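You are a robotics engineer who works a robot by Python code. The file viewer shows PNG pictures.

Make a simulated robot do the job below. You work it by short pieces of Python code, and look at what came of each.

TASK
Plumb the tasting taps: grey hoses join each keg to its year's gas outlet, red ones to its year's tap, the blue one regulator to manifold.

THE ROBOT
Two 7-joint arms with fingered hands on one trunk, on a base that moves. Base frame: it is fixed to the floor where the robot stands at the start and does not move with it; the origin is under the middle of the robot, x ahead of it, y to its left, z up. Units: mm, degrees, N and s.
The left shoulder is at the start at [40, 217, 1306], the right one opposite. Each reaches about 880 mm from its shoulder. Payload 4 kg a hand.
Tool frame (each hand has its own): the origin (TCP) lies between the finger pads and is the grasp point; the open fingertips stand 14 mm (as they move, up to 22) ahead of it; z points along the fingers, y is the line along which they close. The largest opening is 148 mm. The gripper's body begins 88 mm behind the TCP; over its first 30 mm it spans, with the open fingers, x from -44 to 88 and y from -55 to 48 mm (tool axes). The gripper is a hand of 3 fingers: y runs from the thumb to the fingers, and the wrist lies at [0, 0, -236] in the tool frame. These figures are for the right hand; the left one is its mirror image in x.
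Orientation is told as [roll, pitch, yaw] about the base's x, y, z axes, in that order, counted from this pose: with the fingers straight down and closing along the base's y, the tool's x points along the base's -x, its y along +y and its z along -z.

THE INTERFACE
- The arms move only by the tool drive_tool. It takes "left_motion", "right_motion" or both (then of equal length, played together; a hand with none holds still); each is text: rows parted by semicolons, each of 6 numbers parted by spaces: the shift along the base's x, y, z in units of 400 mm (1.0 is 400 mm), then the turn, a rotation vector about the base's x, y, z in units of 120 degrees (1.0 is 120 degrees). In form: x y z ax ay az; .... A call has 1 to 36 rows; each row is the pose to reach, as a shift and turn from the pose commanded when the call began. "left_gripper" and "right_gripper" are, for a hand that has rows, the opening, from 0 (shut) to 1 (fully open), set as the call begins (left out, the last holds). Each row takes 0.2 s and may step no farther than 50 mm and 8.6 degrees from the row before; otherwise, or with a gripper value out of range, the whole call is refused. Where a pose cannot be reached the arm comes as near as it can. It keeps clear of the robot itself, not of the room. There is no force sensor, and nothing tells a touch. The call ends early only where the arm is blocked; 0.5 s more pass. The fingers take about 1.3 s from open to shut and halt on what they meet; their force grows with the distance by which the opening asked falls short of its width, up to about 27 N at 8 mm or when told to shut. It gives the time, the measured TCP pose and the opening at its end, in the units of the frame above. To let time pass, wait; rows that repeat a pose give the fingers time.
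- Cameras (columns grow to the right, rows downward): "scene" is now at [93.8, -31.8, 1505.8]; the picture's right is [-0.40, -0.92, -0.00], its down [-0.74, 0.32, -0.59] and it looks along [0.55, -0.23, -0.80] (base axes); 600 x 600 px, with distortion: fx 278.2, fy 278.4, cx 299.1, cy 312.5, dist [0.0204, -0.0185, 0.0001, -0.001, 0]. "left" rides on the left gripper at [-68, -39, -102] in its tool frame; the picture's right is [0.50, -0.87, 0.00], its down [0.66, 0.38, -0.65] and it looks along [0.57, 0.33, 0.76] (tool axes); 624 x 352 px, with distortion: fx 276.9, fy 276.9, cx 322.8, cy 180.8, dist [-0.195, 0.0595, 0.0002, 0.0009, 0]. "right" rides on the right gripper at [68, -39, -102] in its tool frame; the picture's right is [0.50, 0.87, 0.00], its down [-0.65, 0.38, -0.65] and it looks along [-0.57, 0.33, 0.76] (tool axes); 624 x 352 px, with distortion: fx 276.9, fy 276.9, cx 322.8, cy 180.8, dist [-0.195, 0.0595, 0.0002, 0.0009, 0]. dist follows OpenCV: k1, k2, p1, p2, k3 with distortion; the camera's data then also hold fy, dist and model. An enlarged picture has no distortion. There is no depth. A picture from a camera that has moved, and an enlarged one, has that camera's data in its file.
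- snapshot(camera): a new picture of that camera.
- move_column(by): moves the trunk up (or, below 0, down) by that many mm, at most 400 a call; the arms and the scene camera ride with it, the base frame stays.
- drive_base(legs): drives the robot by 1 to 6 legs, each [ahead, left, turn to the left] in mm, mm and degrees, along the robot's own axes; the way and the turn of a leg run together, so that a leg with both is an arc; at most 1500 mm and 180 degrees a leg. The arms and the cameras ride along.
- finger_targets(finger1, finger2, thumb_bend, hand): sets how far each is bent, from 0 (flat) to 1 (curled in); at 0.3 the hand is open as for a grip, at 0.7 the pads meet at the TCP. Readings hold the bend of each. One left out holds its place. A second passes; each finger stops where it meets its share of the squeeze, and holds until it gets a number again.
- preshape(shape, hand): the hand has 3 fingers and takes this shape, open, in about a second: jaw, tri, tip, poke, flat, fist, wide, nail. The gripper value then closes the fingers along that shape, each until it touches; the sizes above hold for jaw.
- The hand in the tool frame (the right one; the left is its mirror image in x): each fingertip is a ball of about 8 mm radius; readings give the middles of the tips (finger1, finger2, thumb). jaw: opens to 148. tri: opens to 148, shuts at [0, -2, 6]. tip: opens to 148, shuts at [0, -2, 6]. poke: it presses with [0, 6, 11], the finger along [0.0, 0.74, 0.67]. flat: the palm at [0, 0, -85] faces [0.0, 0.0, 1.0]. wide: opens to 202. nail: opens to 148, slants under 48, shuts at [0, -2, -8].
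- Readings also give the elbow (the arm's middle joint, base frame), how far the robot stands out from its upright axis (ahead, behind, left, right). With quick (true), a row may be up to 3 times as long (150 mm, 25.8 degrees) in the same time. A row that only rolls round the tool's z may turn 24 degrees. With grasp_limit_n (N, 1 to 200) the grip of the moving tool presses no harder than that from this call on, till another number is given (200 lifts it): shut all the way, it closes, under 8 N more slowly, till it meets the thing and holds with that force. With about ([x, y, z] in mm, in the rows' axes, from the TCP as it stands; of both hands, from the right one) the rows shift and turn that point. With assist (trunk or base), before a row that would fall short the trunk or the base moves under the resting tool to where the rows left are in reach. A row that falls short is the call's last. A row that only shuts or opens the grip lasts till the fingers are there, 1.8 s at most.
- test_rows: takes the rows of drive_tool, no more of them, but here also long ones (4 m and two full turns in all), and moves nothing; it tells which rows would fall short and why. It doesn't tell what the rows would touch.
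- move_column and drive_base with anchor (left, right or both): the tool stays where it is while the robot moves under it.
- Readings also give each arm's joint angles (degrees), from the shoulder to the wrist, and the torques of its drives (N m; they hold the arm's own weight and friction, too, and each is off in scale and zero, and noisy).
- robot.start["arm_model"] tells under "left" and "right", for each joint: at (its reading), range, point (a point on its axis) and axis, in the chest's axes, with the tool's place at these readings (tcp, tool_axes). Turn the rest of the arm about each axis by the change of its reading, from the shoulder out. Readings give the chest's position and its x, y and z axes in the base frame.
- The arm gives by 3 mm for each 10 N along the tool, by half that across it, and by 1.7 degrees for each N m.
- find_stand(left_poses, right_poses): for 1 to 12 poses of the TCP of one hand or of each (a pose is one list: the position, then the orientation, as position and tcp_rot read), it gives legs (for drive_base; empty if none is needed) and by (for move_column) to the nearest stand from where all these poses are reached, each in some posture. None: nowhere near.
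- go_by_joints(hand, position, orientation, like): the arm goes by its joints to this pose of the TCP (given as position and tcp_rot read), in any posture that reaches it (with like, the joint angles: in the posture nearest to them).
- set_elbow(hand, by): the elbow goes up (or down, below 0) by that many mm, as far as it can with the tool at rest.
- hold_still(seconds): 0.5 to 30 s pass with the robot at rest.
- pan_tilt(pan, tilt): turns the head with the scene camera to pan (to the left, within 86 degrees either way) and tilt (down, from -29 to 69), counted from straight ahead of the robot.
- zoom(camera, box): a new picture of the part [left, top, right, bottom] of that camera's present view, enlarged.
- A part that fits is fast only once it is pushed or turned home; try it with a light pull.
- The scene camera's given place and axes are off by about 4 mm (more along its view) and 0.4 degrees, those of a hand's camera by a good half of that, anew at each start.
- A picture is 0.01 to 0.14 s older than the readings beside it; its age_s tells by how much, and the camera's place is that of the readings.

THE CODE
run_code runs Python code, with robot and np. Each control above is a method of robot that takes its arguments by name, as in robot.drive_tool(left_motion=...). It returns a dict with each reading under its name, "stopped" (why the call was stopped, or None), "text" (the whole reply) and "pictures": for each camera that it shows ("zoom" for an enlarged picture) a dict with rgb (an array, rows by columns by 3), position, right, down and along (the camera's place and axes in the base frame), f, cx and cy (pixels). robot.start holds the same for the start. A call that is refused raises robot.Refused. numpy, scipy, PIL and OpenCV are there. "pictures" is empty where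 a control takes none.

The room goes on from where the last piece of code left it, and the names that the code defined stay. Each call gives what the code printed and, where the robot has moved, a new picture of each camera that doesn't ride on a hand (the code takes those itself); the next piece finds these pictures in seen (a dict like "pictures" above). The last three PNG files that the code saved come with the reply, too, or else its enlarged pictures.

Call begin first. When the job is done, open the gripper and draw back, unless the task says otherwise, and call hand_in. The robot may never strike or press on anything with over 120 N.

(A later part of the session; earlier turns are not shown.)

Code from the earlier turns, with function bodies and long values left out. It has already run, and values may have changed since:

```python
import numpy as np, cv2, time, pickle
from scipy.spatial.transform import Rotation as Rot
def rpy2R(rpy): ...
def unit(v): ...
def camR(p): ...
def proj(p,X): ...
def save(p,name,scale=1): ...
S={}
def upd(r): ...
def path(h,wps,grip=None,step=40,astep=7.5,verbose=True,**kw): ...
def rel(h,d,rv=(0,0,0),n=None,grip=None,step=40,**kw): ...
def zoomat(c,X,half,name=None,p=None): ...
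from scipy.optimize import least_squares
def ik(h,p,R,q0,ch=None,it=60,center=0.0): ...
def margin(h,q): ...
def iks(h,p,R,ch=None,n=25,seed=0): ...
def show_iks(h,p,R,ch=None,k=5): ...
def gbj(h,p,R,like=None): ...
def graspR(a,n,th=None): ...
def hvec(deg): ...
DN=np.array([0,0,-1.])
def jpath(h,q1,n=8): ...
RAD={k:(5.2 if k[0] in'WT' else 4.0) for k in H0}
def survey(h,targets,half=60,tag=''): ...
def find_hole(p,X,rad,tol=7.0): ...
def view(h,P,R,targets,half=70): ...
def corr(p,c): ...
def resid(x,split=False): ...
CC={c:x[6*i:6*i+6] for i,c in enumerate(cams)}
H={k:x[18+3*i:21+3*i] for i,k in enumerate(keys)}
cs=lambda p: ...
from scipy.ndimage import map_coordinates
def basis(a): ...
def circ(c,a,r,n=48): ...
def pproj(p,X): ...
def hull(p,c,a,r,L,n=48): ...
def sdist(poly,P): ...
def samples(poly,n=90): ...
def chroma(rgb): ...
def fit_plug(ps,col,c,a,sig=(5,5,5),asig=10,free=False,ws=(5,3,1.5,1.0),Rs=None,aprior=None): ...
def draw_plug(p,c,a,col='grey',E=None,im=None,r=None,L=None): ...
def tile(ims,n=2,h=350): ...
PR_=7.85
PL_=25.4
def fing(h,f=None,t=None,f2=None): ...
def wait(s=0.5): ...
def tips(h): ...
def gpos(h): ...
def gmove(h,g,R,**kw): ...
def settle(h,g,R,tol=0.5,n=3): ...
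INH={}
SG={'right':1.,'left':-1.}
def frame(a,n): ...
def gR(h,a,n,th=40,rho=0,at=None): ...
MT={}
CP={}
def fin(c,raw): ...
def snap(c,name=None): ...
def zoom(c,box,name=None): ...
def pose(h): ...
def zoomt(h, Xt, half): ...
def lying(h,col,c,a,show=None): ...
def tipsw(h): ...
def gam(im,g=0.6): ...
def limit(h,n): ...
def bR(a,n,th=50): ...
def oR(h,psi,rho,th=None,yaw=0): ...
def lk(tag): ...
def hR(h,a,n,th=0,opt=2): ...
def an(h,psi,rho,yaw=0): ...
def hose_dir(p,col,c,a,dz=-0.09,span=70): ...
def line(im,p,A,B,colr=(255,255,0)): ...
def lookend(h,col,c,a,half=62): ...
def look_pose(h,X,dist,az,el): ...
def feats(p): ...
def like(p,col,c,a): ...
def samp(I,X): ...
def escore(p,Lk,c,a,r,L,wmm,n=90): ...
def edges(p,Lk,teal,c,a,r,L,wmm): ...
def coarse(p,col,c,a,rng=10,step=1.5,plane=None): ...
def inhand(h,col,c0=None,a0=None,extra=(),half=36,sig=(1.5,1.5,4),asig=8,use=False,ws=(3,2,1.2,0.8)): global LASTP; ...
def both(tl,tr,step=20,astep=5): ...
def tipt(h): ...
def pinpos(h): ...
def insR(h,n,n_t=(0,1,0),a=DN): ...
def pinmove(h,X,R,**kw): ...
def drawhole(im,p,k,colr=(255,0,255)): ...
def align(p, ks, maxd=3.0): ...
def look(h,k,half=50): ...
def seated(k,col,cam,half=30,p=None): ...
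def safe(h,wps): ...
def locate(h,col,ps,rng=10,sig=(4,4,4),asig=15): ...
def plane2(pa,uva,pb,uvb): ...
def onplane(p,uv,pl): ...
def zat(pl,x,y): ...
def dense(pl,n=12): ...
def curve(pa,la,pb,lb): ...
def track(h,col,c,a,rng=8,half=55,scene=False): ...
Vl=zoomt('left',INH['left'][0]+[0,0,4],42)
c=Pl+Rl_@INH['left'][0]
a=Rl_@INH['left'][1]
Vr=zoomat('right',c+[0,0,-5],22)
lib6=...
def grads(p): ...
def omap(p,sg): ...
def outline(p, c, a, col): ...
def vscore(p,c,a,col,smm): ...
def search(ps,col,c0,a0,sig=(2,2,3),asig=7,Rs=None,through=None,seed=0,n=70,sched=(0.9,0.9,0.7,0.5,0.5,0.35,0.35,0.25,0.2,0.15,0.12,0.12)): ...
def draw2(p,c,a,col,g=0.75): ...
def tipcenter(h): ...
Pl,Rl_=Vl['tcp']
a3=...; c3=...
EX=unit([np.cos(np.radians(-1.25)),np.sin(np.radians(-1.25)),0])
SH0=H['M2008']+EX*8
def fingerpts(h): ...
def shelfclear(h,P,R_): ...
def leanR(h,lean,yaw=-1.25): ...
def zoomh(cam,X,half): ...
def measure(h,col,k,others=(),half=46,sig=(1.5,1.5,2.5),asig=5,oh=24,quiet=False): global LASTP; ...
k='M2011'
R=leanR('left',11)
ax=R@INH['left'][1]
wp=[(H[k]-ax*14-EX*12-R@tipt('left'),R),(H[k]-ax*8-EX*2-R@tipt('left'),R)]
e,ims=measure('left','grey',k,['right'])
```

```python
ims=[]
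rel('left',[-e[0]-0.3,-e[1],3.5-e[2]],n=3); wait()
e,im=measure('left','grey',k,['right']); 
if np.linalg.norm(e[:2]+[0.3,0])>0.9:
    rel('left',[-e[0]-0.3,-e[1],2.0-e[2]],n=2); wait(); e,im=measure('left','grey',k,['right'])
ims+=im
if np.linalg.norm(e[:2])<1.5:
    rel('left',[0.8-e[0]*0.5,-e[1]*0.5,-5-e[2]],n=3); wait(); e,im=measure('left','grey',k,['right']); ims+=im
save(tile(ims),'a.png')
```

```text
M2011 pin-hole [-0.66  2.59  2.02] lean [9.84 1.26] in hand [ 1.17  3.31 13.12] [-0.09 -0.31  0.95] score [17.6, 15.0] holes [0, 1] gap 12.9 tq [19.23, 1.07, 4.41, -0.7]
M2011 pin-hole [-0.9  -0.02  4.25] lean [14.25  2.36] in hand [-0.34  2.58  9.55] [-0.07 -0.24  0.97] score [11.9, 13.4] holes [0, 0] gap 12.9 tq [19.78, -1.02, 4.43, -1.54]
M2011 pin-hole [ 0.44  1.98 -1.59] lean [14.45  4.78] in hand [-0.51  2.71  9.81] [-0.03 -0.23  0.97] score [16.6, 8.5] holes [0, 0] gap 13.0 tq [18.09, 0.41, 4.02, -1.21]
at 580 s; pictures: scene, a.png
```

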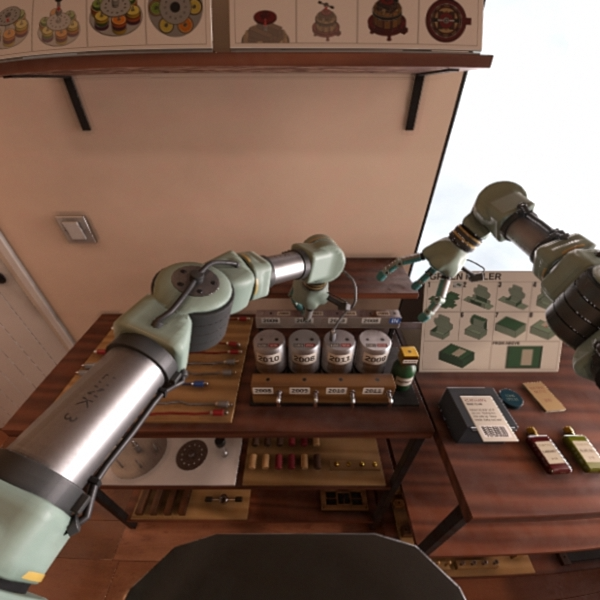

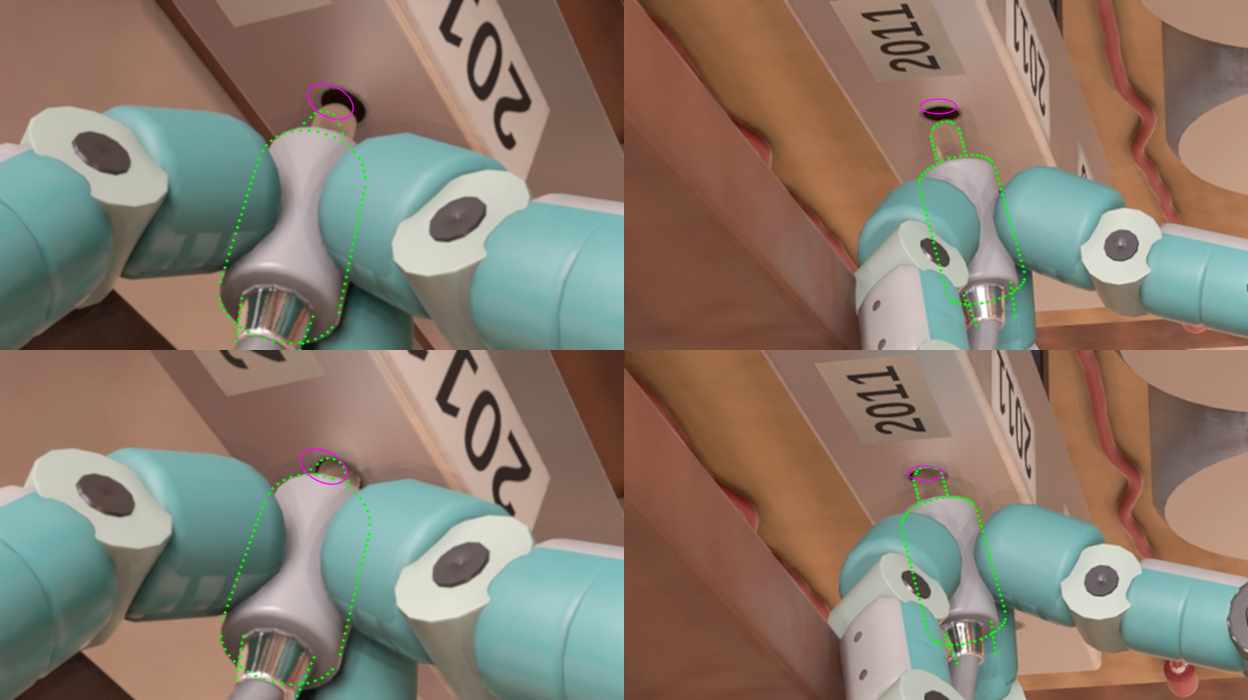

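```python
INH['left']=(np.array([0.39,2.36,10.55]),unit([-0.11,-0.32,0.94]))
ims=[]
for d in ([1,0,-5],[1,0,-5],[0.5,0,-4]):
    rel('left',d,n=3); wait()
    V=zoomt('left',INH['left'][0]+[0,0,6],50); Z=zoomh('right',H[k]+[0,0,22],26)
    print(pinpos('left')-H[k],S['left_joint torques'],tips('left').ravel())
    ims+=[gam(V['rgb'],.75),draw2(Z,H[k]+[0,0,12.7],DN,'grey')]
save(tile(ims),'a.png')
```

```text
[-1.   -0.25 -5.12] [13.97, 0.25, 3.02, -0.37, 0.05, 1.12, 0.25] [-12.4   8.1   5.   12.1   4.3   4.9   0.   -7.8   3.3]
[ -0.16  -1.82 -15.67] [19.44, 3.51, 3.08, -2.32, -1.13, 0.57, 0.08] [-6.2  6.2  2.3 10.1 -3.7  3.3 -0.2 -2.9  1.1]
[ -0.72  -1.82 -16.41] [17.44, 2.14, 3.62, -1.64, -0.37, 0.63, 0.23] [-9.5  5.1  4.6 10.7 -1.8  5.3  0.1 -4.9  4.4]
at 585 s; pictures: scene, a.png
```

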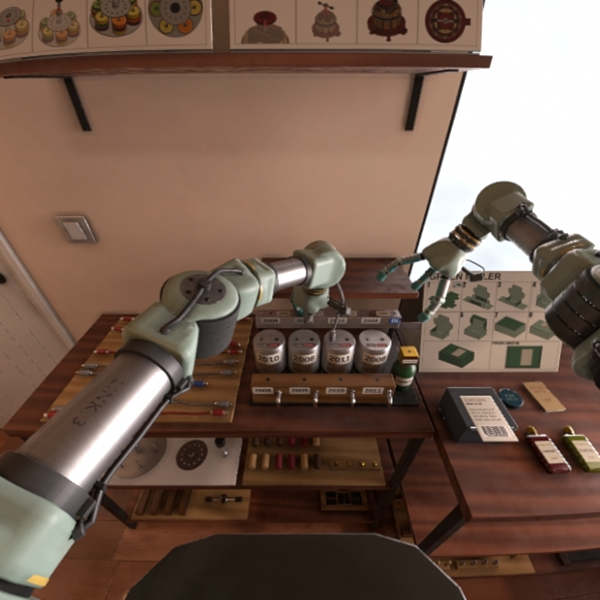

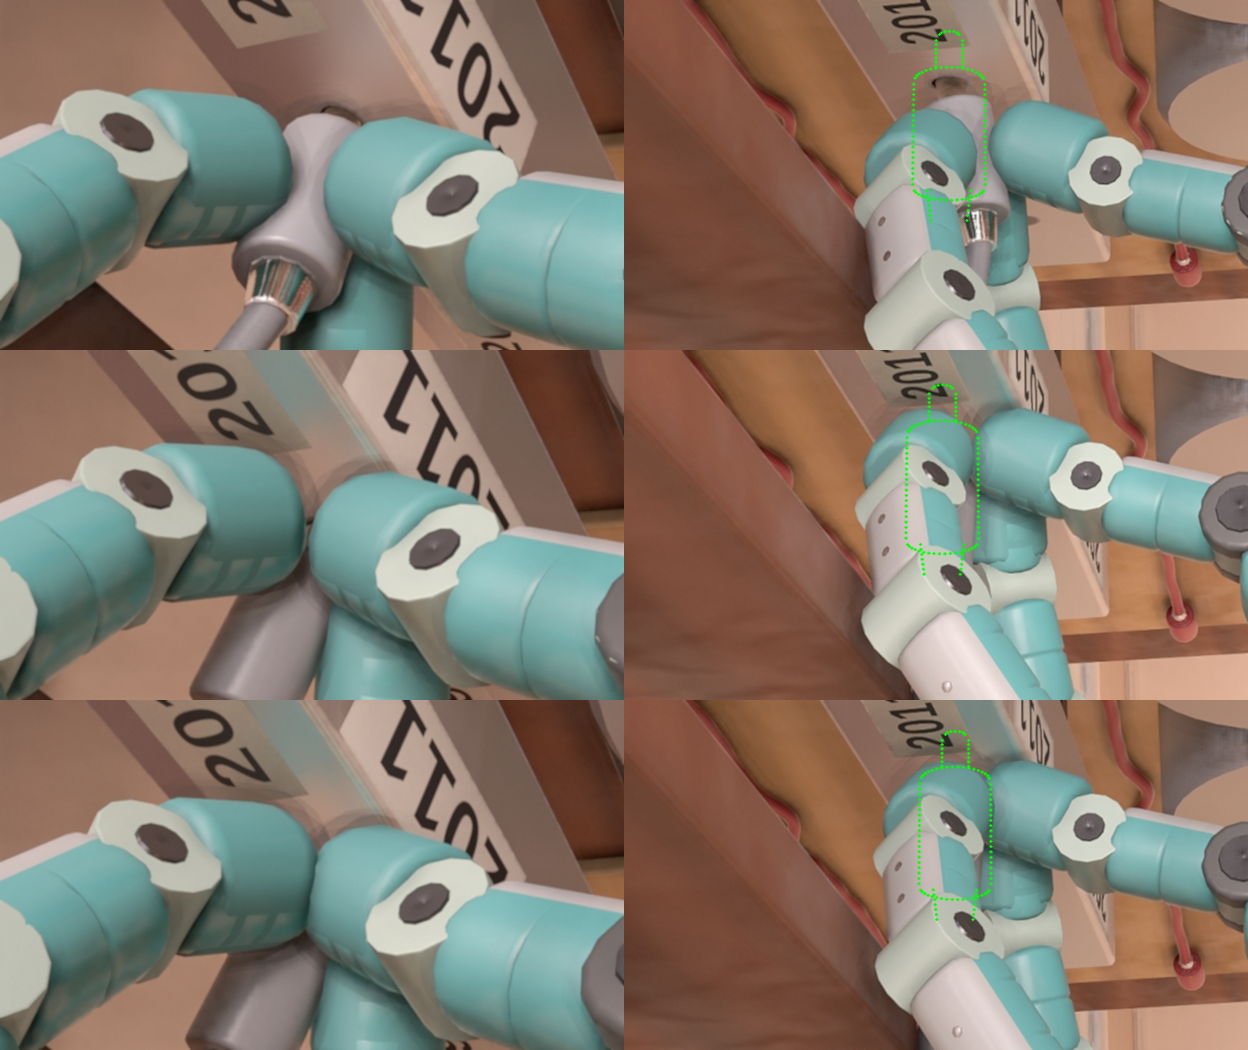

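```python
rel('left',[-3,0,10],n=3); rel('left',[-25,0,15],n=4); wait()
V=zoomt('left',[0,0,-10],80); Z=zoomh('right',pose('left')[0]+[0,0,15],45)
print(tips('left').ravel(),S['left_finger_gap'])
save(tile([gam(V['rgb'],.75),gam(Z['rgb'],.75)],1,500),'a.png')
```

```text
[-4.6  7.5  3.9  9.1 -3.6  5.   0.1 -1.6  2.3] 1.6
at 589 s; pictures: scene, a.png
```

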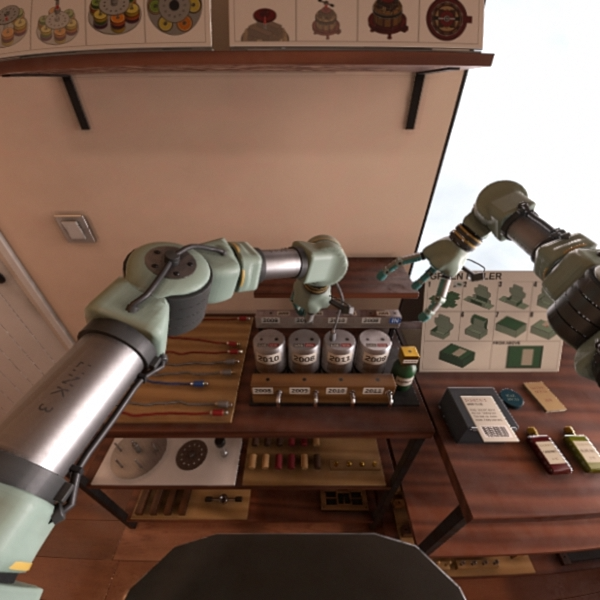

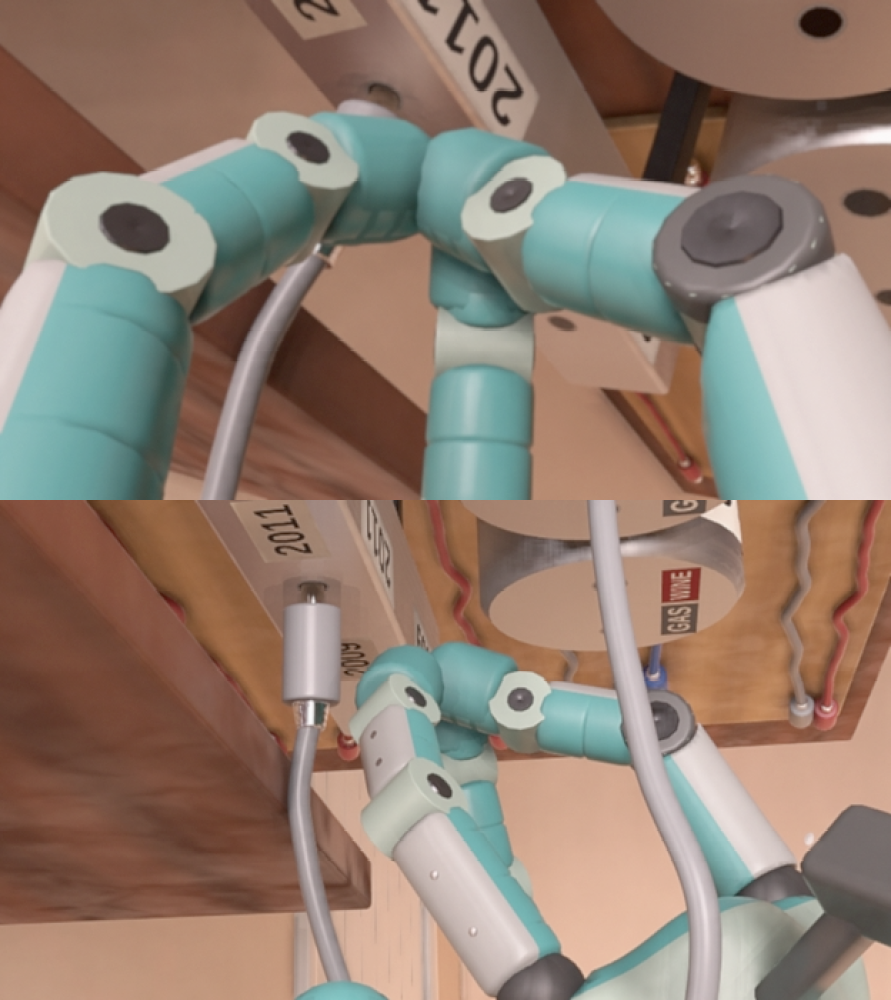

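```python
def depth(k,col,cams):
    ps=[]
    for cam in cams:
        Z=zoomh(cam,H[k]+[0,0,16],24 if cam!='scene' else 14); ps.append(Z)
    return ps
rel('left',[-25,0,0],n=3); fing('left',0.5,0.5); fing('left',t=1.0); fing('left',0.635); wait(); print(tips('left').ravel())
GF=np.array([0,6.,7.]); G=GF.copy(); n=EX; R=bR(DN,n,47)
g=H[k]+[0,0,25.4+5.5+7.5]
wp=[(g-n*45+[0,0,5]-R@G,R),(g-n*20-R@G,R)]; safe('left',wp); path('left',wp,step=10,astep=4); wait()
V=zoomt('left',G+[0,10,5],70); Z=zoomh('right',H[k]+[0,0,25],34); print(align(Z,H.keys(),5))
c,a,sc=search([Z],'grey',H[k]+[0,0,18],DN,sig=(2,0.5,4),asig=2); print(c-H[k],a,sc)
save(tile([draw2(V,c,a,'grey'),draw2(Z,c,a,'grey')],1,500),'a.png')
```

```text
[-17.5   9.7   6.3  18.2  10.4   5.8   0.1  28.2 -39. ]
left at [ 588.8 -534.2 1073.7] rpy [ 43.1   0.2 -91.6] err [0.66 1.77 0.65] 0.4 gap 36.3
(None, 0)
[ 0.68  0.06 21.04] [-0.01  0.04 -1.  ] [np.float64(33.3)]
at 598 s; pictures: scene, a.png
```

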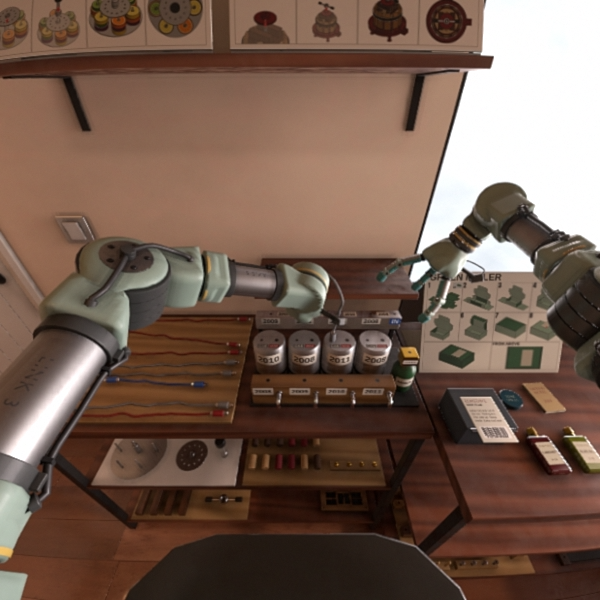

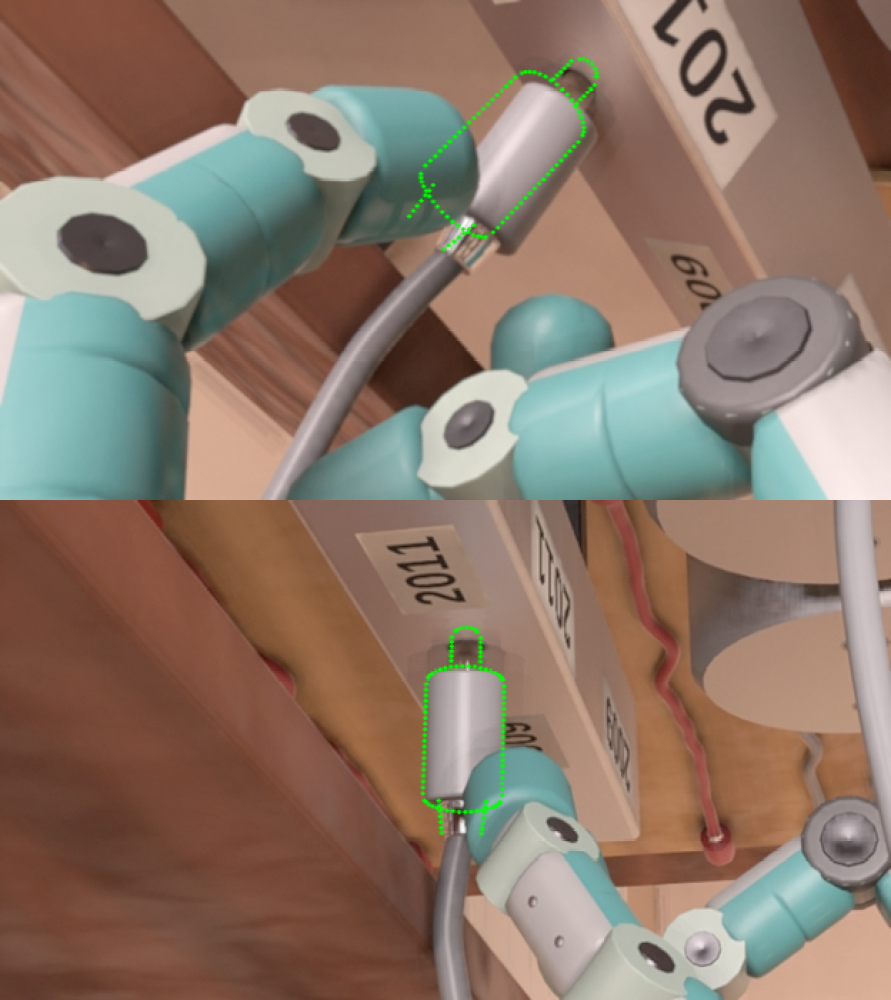

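```python
FIX={}; TAKEN={'G2011','M2011'}
def rawkey(raw): return np.r_[raw['position'],np.array(raw['along'])*300]
def fin(c,raw):
    p=corr(raw,CC[c]); p['key']=rawkey(raw); p['cam']=c
    if c in FIX and np.abs(FIX[c][0]-p['key']).max()<0.35: p=corr(p,FIX[c][1]); p['fixed']=True
    if c!='scene':
        M=Rot.from_rotvec(np.radians(CC[c][3:])).as_matrix()@camR(p); pos=p['position']-M.T@CC[c][:3]
        R_=M.T@MT[c][1]; P=pos-R_@MT[c][0]; p['tcp']=(P,R_); CP[c]=(P,R_,list(S[c+'_position']))
    return p
def fix(cam,X,half=None,extra=(),verbose=False):
    FIX.pop(cam,None)
    Z=zoomh(cam,X,half or (60 if cam=='scene' else 95)); ob=[]
    for p in [Z]+list(extra):
        for k in H:
            if k in TAKEN: continue
            b=find_hole(p,H[k],RAD[k],tol=5.0)
            if b is not None: ob.append((p,k,b[0]))
    if not ob: print(cam,'no holes'); return 0
    sd=np.array([1.0]*3+[0.12]*3)
    def f(x):
        d=np.concatenate([(proj(corr(p,x*sd),H[k])-uv)/p['f']*np.linalg.norm(H[k]-p['position'])/0.15 for p,k,uv in ob])
        return np.r_[np.sign(d)*np.sqrt(9*np.log1p(d*d/9)),x]
    x=least_squares(f,np.zeros(6)).x*sd; FIX[cam]=(Z['key'],x)
    if verbose: print(cam,'fix',x,[o[1] for o in ob])
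    return len(ob)
fix('left',H[k]+[-40,0,0],120,verbose=True); fix('right',H[k]+[-30,-80,0],70,verbose=True)
V=zoomh('left',H[k]+[0,0,20],40); Z=zoomh('right',H[k]+[0,0,20],24)
c,a,sc=search([V,Z],'grey',H[k]+[0,0,20],DN,sig=(2,2,4),asig=6); print(c-H[k],a,sc,'pin',c+24.2*a-H[k]); print(gpos('left')-H[k])
save(tile([drawhole(draw2(p_,c,a,'grey'),p_,k) for p_ in (V,Z)],1,500),'a.png')
```

```text
left fix [-0.55 -1.5  -0.35  0.   -0.    0.  ] ['G2010', 'W2010', 'G2008', 'W2008']
right fix [ 0.81 -0.38 -0.96  0.05 -0.06 -0.01] ['M2010', 'M2008', 'W2011', 'T2008', 'T2009']
[ 0.74  2.68 19.54] [-0.05 -0.12 -0.99] [np.float64(32.2), np.float64(32.9)] pin [-0.38 -0.14 -4.47]
[-18.56   1.17  38.88]
at 598 s; pictures: a.png
```

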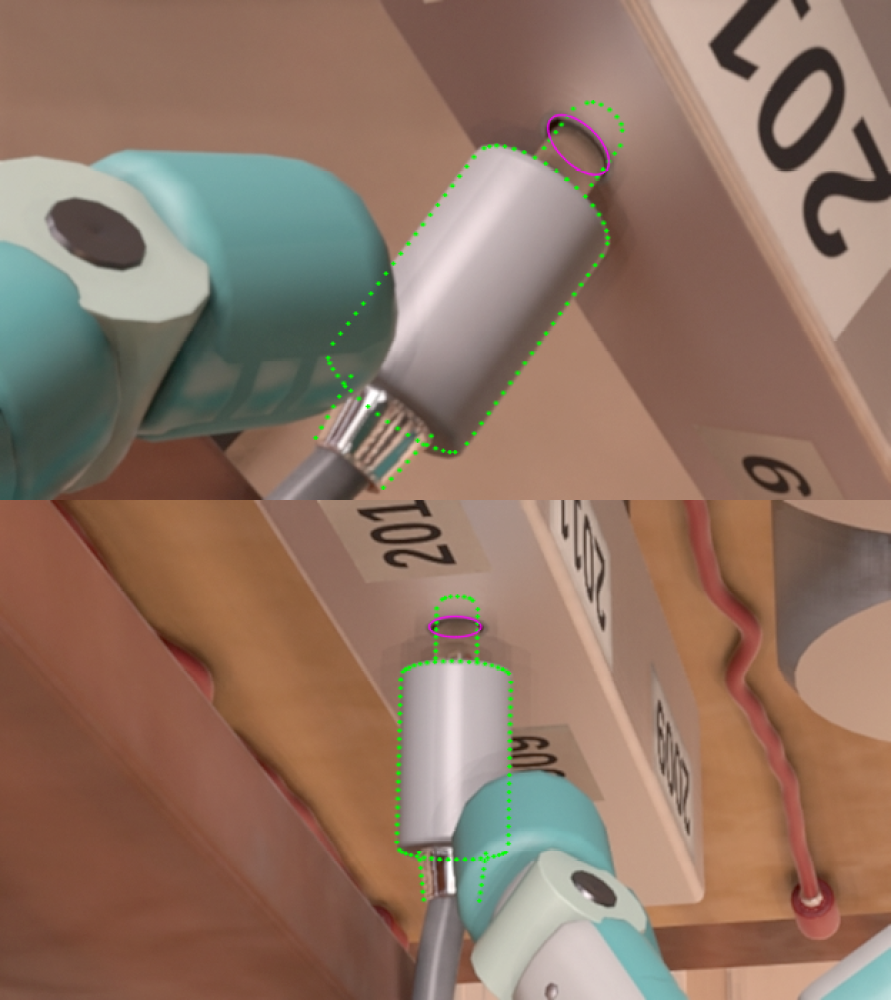

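```python
def chk(h,k,col,o,c0=None,holes_at=None):
    fix(h,H[k]+[-40,0,0],120); fix(o,H[k]+[-30,-80*SG[o],0],70)
    V=zoomh(h,H[k]+[0,0,18],44); Z=zoomh(o,H[k]+[0,0,20],24)
    c,a,sc=search([V,Z],col,H[k]+[0,0,16] if c0 is None else c0,DN,sig=(1.5,1.5,4),asig=5)
    print('plug',c-H[k],a,[float(s) for s in sc],'pin',c+24.2*a-H[k],'G',gpos(h)-H[k],'tips',tips(h).ravel(),'tq',S[h+'_joint torques'][:4])
    return c,a,[drawhole(draw2(p_,c,a,col),p_,k) for p_ in (V,Z)]
G=np.array([0,9.3,6.]); g=c-a*5+EX*0.5
gmove('left',g-EX*12,R,step=8); gmove('left',g,R,step=4); wait()
c,a,ims=chk('left',k,'grey','right',c)
save(tile(ims),'a.png')
```

```text
left at [ 595.2 -531.  1056.6] rpy [ 43.    0.1 -91. ] err [-0.68  1.86  0.43] 0.3 gap 36.4
left at [ 607.7 -535.8 1054.6] rpy [ 43.    0.1 -91.1] err [-0.18 -2.68 -1.57] 0.2 gap 36.4
plug [ 1.88  2.96 18.38] [-0.13 -0.16 -0.98] [43.7, 2.9] pin [-1.3  -0.95 -5.29] G [ 1.77 -0.11 23.03] tips [-17.5   9.7   6.3  18.2  10.4   5.8   0.1  28.2 -39. ] tq [18.7, 0.86, 5.64, -0.63]
at 601 s; pictures: scene, a.png
```

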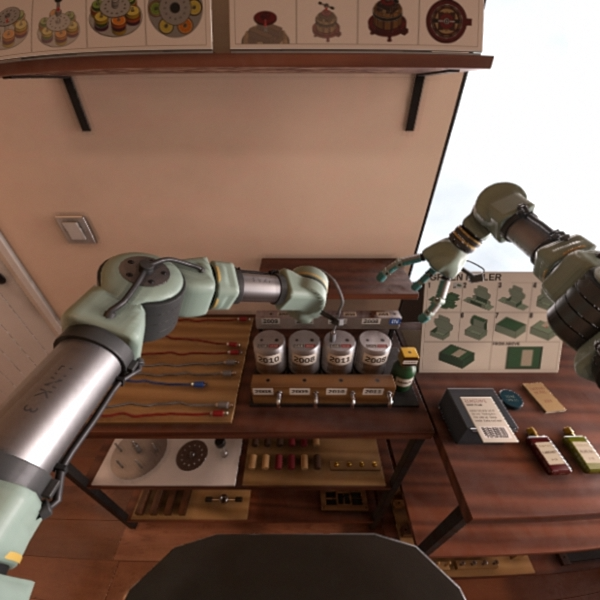

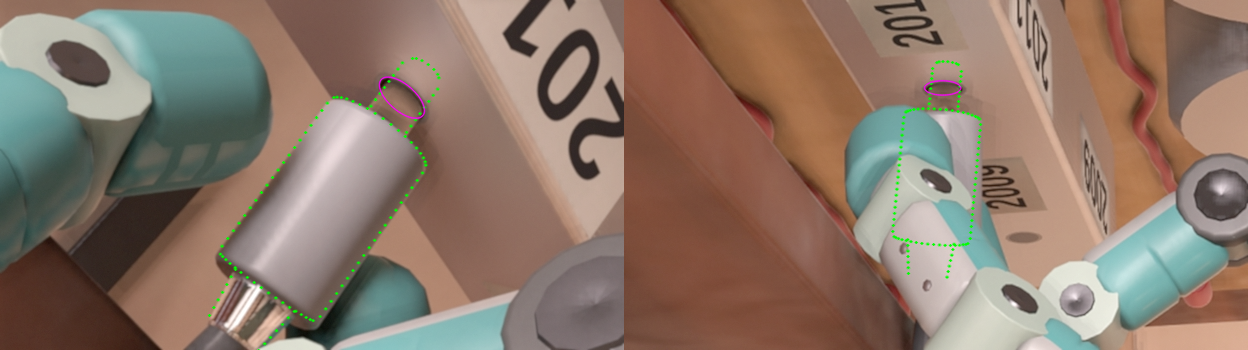

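```python
fing('left',0.70); wait(); c,a,ims=chk('left',k,'grey','right')
for dz in (-4,-4):
    rel('left',[-0.5,0,dz],n=3); wait(); c,a,im=chk('left',k,'grey','right',c); ims+=im
    if (c+24.2*a-H[k])[2]<-10.8 or np.linalg.norm(tips('left')[0]-tips('left')[1])<22: break
save(tile(ims),'a.png')
```

```text
plug [-0.18  1.78 19.76] [ 0.   -0.07 -1.  ] [21.6, 0.9] pin [-0.1   0.02 -4.37] G [ 2.03  0.06 25.65] tips [-12.2   4.8   9.1  14.4   6.1  11.4   0.1  28.2 -39. ] tq [16.56, 0.38, 5.29, 0.25]
plug [-0.08  1.52 19.67] [ 0.02 -0.06 -1.  ] [19.9, 0.8] pin [ 0.43  0.02 -4.48] G [ 1.75 -0.28 23.29] tips [-12.3   6.5   8.5  14.8   7.6  11.1   0.1  28.2 -39. ] tq [14.48, -0.07, 4.53, 0.91]
plug [-0.1   1.29 18.93] [-0.02 -0.08 -1.  ] [15.3, 4.3] pin [-0.47 -0.54 -5.2 ] G [ 2.37 -0.71 18.99] tips [-12.3   6.5   8.5  13.9   7.7  10.6   0.1  28.2 -39. ] tq [14.03, 0.83, 4.28, 1.32]
at 605 s; pictures: scene, a.png
```

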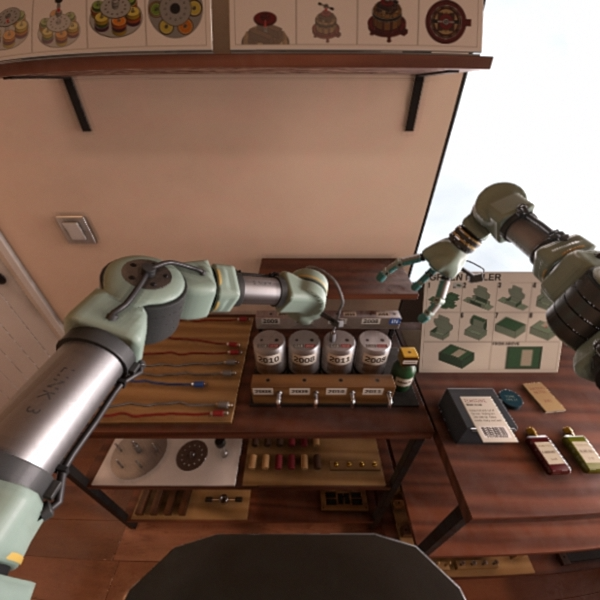

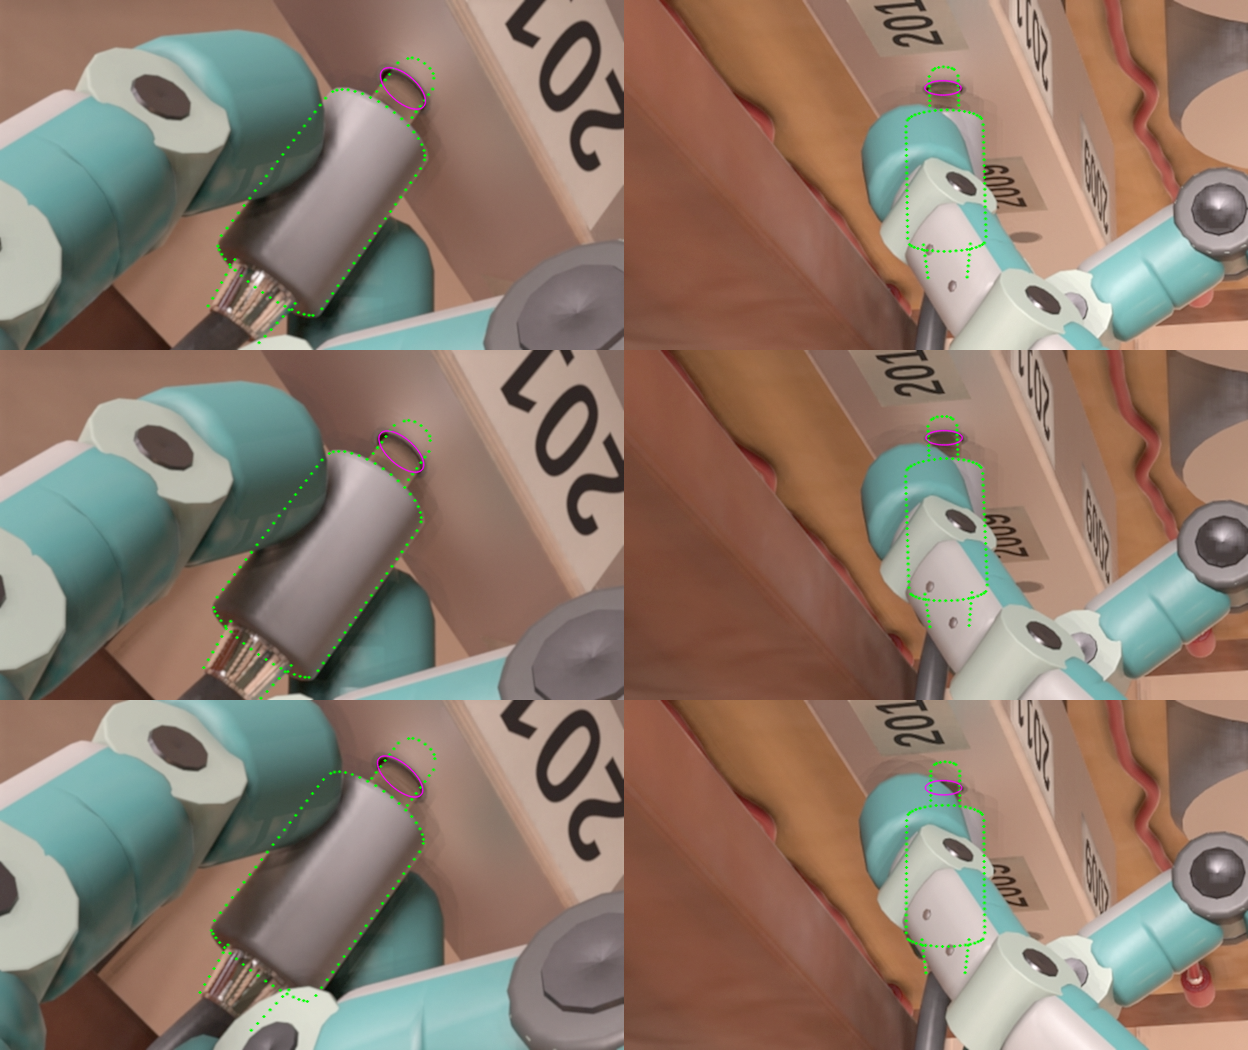

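```python
rel('left',[0,0,4],n=2); fing('left',0.62); wait(); rel('left',-EX*25+[0,0,3],n=4); fing('left',0.664); wait(); print(tips('left').ravel())
c,a,ims=chk('left',k,'grey','right',c)
tp=tips('left'); G=(tp[0]+tp[1])/2; g=c-a*(12.7+8.3); print(g-H[k])
gmove('left',g-EX*14,R,step=8); wait(); fix('left',H[k]+[-40,0,0],120); e=g-EX*14-gpos('left'); print(e)
rel('left',e+EX*13,n=4); wait()
c,a,im=chk('left',k,'grey','right',c); ims+=im
save(tile(ims),'a.png')
```

```text
[-13.3   7.7   5.9  13.9   8.8   5.8   0.1  28.2 -39. ]
plug [ 0.26  1.92 18.64] [-0.02 -0.06 -1.  ] [9.2, 42.8] pin [-0.11  0.57 -5.52] G [-23.74   1.2   22.96] tips [-13.3   7.7   5.9  13.9   8.8   5.8   0.1  28.2 -39. ] tq [18.28, 0.37, 6.23, -0.55]
[ 0.58  3.08 39.6 ]
left at [ 593.6 -533.4 1071.4] rpy [ 43.   -0.2 -91.6] err [-0.25 -0.1  -0.48] 0.4 gap 36.0
[-1.63 -0.19  1.34]
plug [-0.02  1.76 18.39] [ 0.   -0.06 -1.  ] [32.5, 29.0] pin [ 0.01  0.19 -5.75] G [-2.46  3.48 39.86] tips [-13.3   7.7   5.9  13.9   8.8   5.8   0.1  28.2 -39. ] tq [19.11, 0.85, 5.86, -0.71]
at 614 s; pictures: scene, a.png
```

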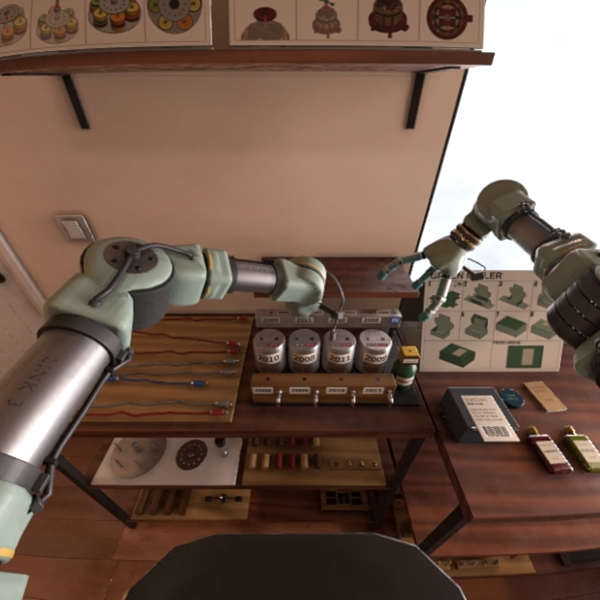

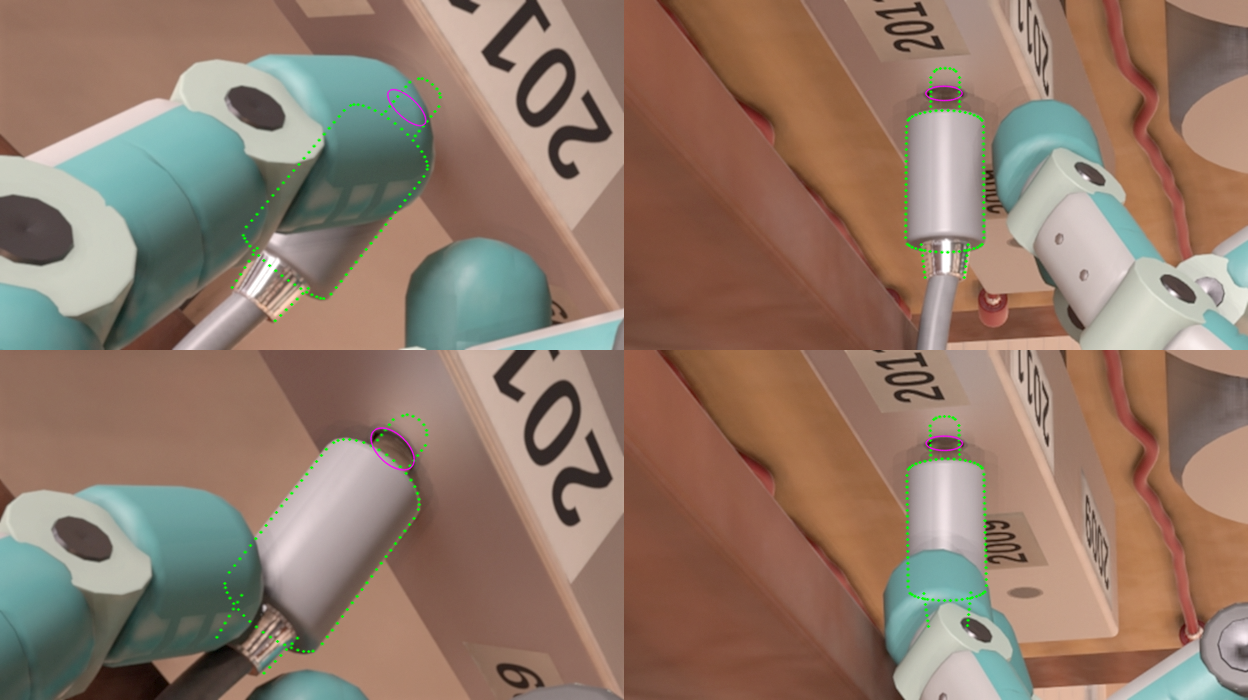

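```python
rel('left',[3,-0.7,-1],n=2); wait(); fing('left',0.695); wait(); c,a,ims=chk('left',k,'grey','right',c)
for dz in (-5,-4,-4,-3):
    rel('left',[0,-0.4,dz],n=3); wait(); c,a,im=chk('left',k,'grey','right',c); ims+=im
    sep=np.linalg.norm(tips('left')[0]-tips('left')[1])
    if (c+24.2*a-H[k])[2]<-10.8 or sep>27 or sep<15: break
save(tile(ims[-6:]),'a.png')
```

```text
plug [-1.03  1.72 18.56] [ 0.04 -0.07 -1.  ] [29.8, 31.7] pin [-0.15  0.08 -5.57] G [ 1.61  1.93 41.46] tips [ -8.    3.1   5.9   8.6   3.4   6.3  -0.1  27.9 -40.5] tq [16.64, 0.73, 4.92, 0.72]
plug [-0.64  1.42 17.72] [ 0.02 -0.05 -1.  ] [28.1, 29.5] pin [-0.12  0.27 -6.45] G [ 1.22  2.54 39.69] tips [-10.8   5.4   5.8   9.6   5.3   6.   -0.4  28.1 -41.6] tq [12.97, -0.39, 3.81, 1.25]
plug [-0.21  1.52 16.37] [ 0.02 -0.05 -1.  ] [26.3, 30.0] pin [ 0.21  0.27 -7.79] G [ 1.43  1.31 38.54] tips [ -9.2   5.3   7.5  10.8   4.9   6.8   0.2  28.3 -38.5] tq [10.74, 0.03, 2.37, 2.27]
plug [-0.42  0.23 12.81] [-0.   -0.01 -1.  ] [24.7, 24.4] pin [ -0.44   0.05 -11.39] G [ 2.27  0.76 33.53] tips [ -9.6   4.3   6.5  10.    4.8   5.4   0.2  28.3 -38.5] tq [11.77, -0.01, 3.1, 2.59]
at 623 s; pictures: scene, a.png
```

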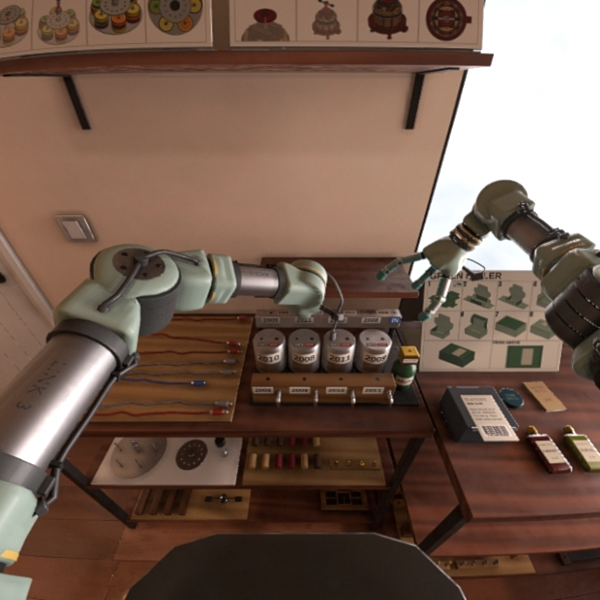

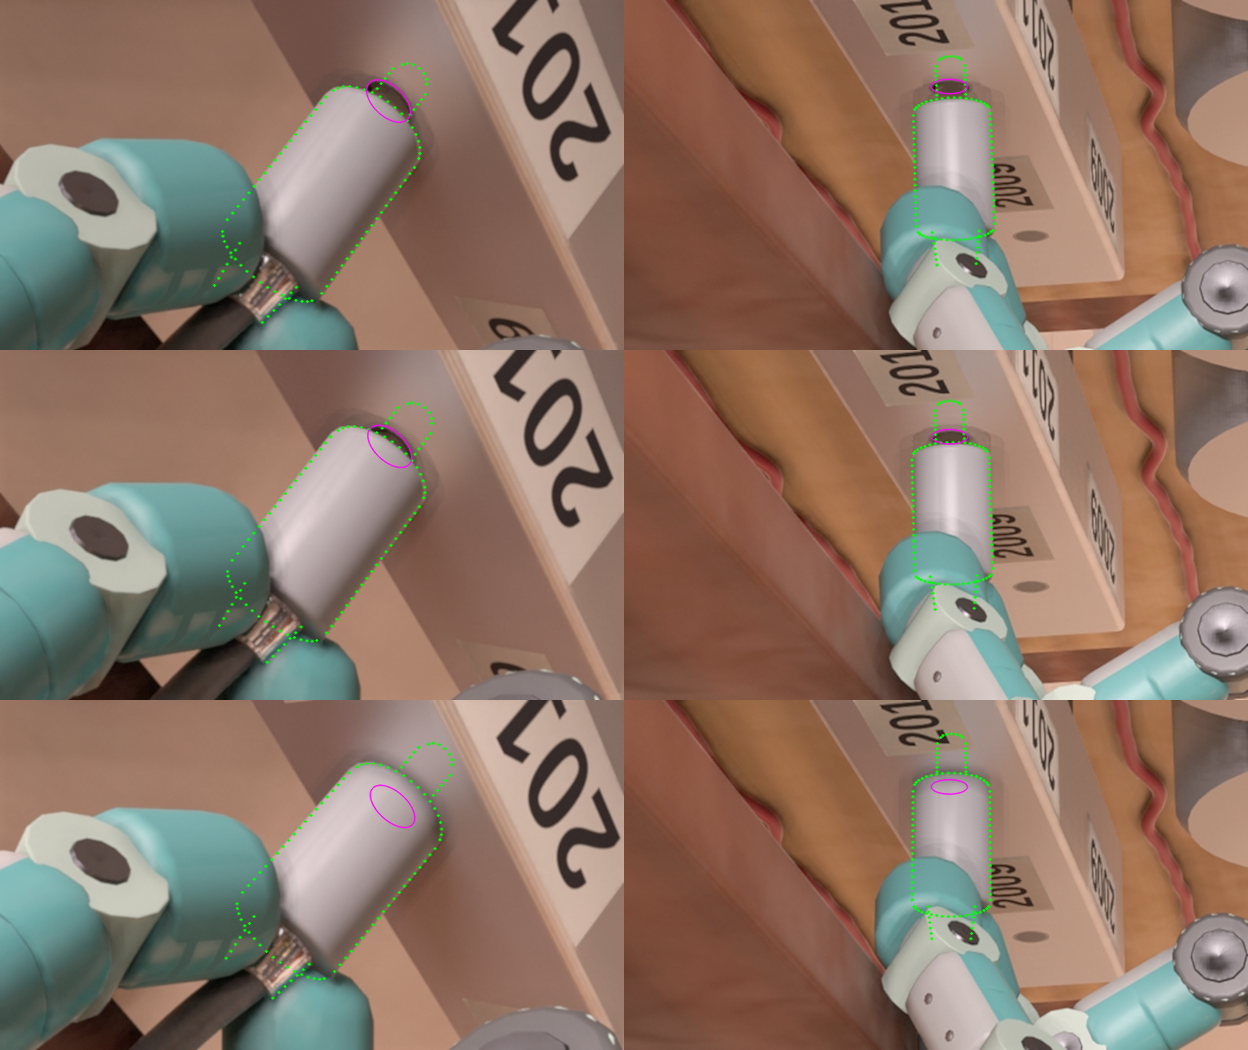

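```python
rel('left',[0,0,-2.5],n=2); wait(); c,a,ims=chk('left',k,'grey','right',c)
rel('left',[0,0,13],n=4); wait(); c,a,im=chk('left',k,'grey','right',c)
rel('left',[-1,0,4],n=2); wait(); c,a,im=chk('left',k,'grey','right',c); ims+=im
rel('left',[0,0,-3],n=2); fing('left',0.62); wait(); rel('left',-EX*50+[0,10,8],n=5); wait()
c,a,im=chk('left',k,'grey','right',c); ims+=im
save(tile(ims),'a.png')
```

```text
plug [-0.46  0.07 12.76] [ 0.01  0.01 -1.  ] [23.3, 24.8] pin [ -0.27   0.33 -11.44] G [ 2.16  0.69 33.34] tips [-10.8   4.7   5.4  10.    4.8   5.4   0.2  28.3 -38.5] tq [9.62, -0.45, 2.49, 2.68]
plug [-0.03  0.28 12.96] [-0.01 -0.01 -1.  ] [26.5, 26.7] pin [ -0.26   0.   -11.24] G [ 0.59  0.28 35.35] tips [ -9.7   7.5   5.9   9.6   6.7   7.3   0.1  27.7 -40.3] tq [20.6, 0.56, 5.79, -1.96]
plug [-0.51  0.04 13.05] [ 0.    0.01 -1.  ] [31.7, 30.8] pin [ -0.45   0.37 -11.14] G [ 0.53 -0.05 40.21] tips [-11.4   3.7   6.4   9.3   3.7   6.1  -0.1  29.3 -41.1] tq [18.89, 0.69, 6.18, -1.78]
plug [-0.17  0.31 12.95] [-0.    0.01 -1.  ] [21.3, 36.3] pin [ -0.21   0.67 -11.25] G [-51.08  12.84  44.6 ] tips [-19.   11.8   6.4  20.5  11.9   6.1  -0.3  28.1 -37.5] tq [17.38, 0.75, 5.89, -0.35]
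at 633 s; pictures: scene, a.png
```

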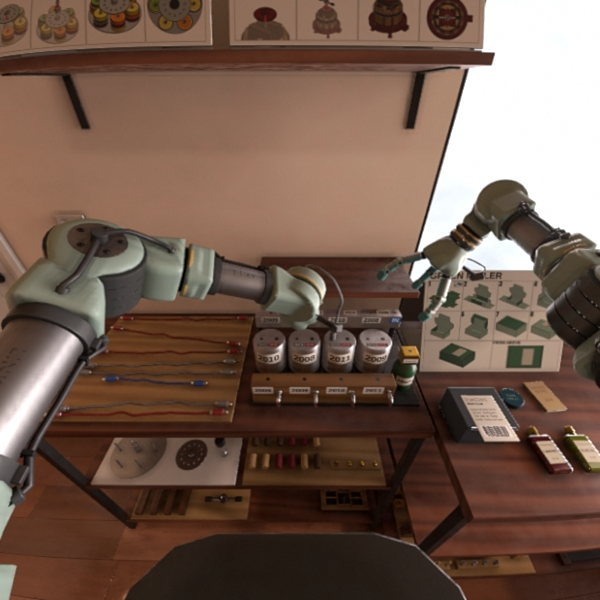

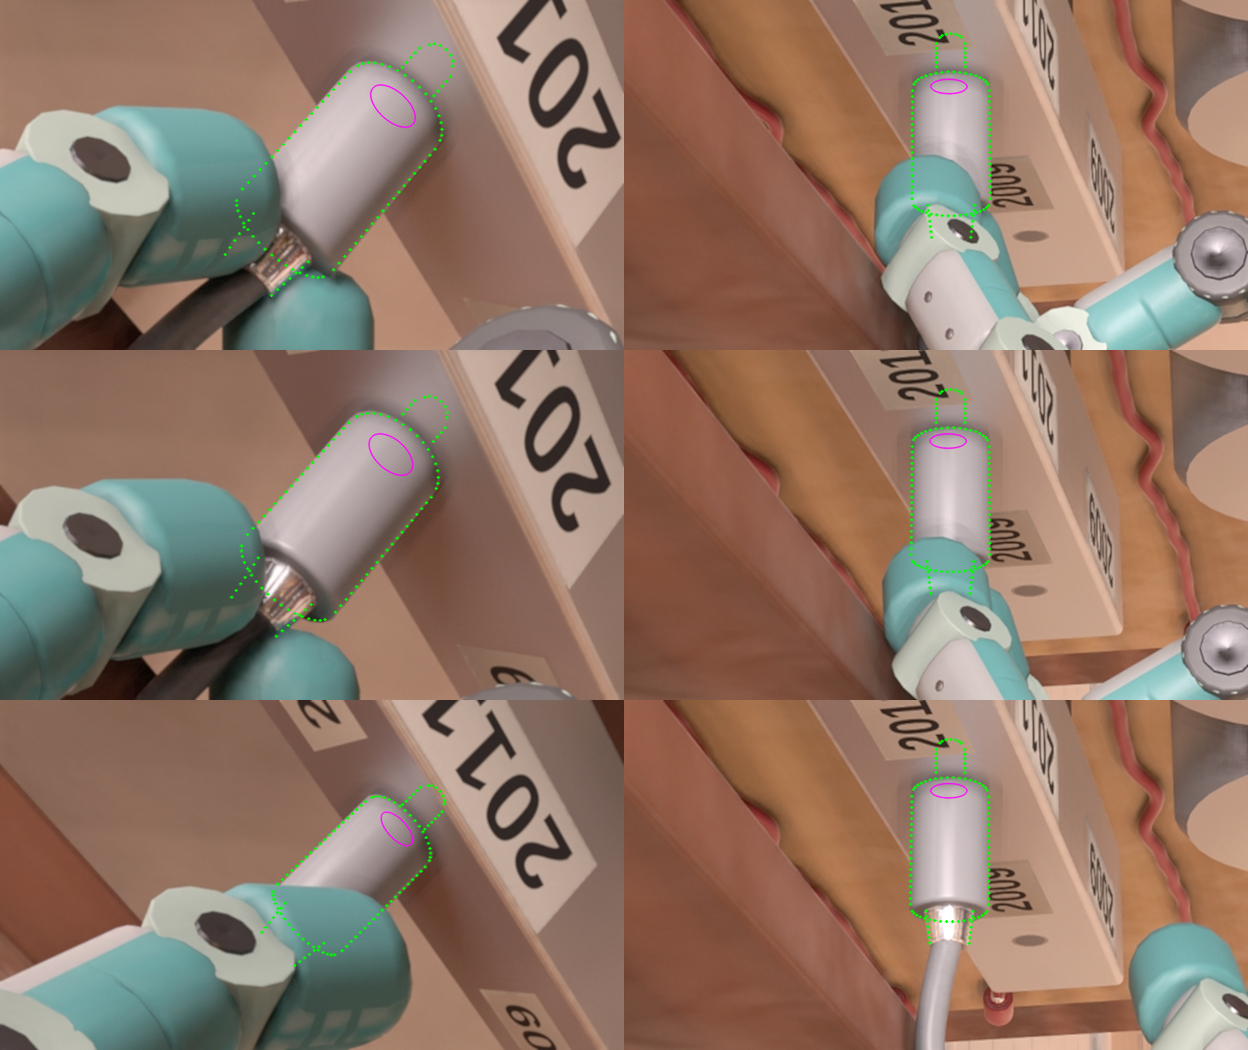

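```python
def seatcheck(k,col,cams):
    ps=[]
    for cam in cams:
        fix(cam,H[k]+[-10,0,0],80 if cam!='scene' else 50); ps.append(zoomh(cam,H[k]+[0,0,14],26 if cam!='scene' else 14))
    c,a,sc=search(ps,col,H[k]+[0,0,13.5],DN,sig=(0.6,0.6,3),asig=2)
    print(k,'seat: pin depth %.1f'%-(c+24.2*a-H[k])[2],c-H[k],a,[float(s) for s in sc])
    return [draw2(p,c,a,col) for p in ps]
wp=[(np.array([490,-470,1130.]),bR(DN,hvec(-10),55)),(np.array([400,-330,1200.]),rpy2R([0,0,-100]))]; safe('left',wp); path('left',wp)
upd(robot.preshape(shape='jaw',hand='left'))
ims=seatcheck('G2011','grey',['right','scene'])
wp=[(np.array([380,-800,1200.]),rpy2R([0,0,0]))]; safe('right',wp); path('right',wp)
ims.append(zoomat('scene',[560,-600,1080],90)['rgb'])
upd(robot.drive_base(legs=[[110,405,0]])); print(S['robot x, y, heading'])
upd(robot.pan_tilt(pan=0,tilt=47)); BB=zoomat('scene',[530,-100,875],130,'b.png')
save(tile(ims,3),'a.png')
```

```text
left at [ 396.5 -332.2 1200.5] rpy [   0.2   -0.4 -100.1] err [-3.5 -2.2  0.5] 0.5 gap 36.2
G2011 seat: pin depth 11.5 [-0.57 -0.15 12.7 ] [-0.01  0.02 -1.  ] [35.4, 31.3]
right at [ 380.3 -802.1 1198.3] rpy [-0.1  0.1  0.2] err [ 0.3 -2.1 -1.7] 0.2 gap 132.7
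[-1.9, -94.2, -0.9]
at 644 s; pictures: scene, b.png, a.png
```

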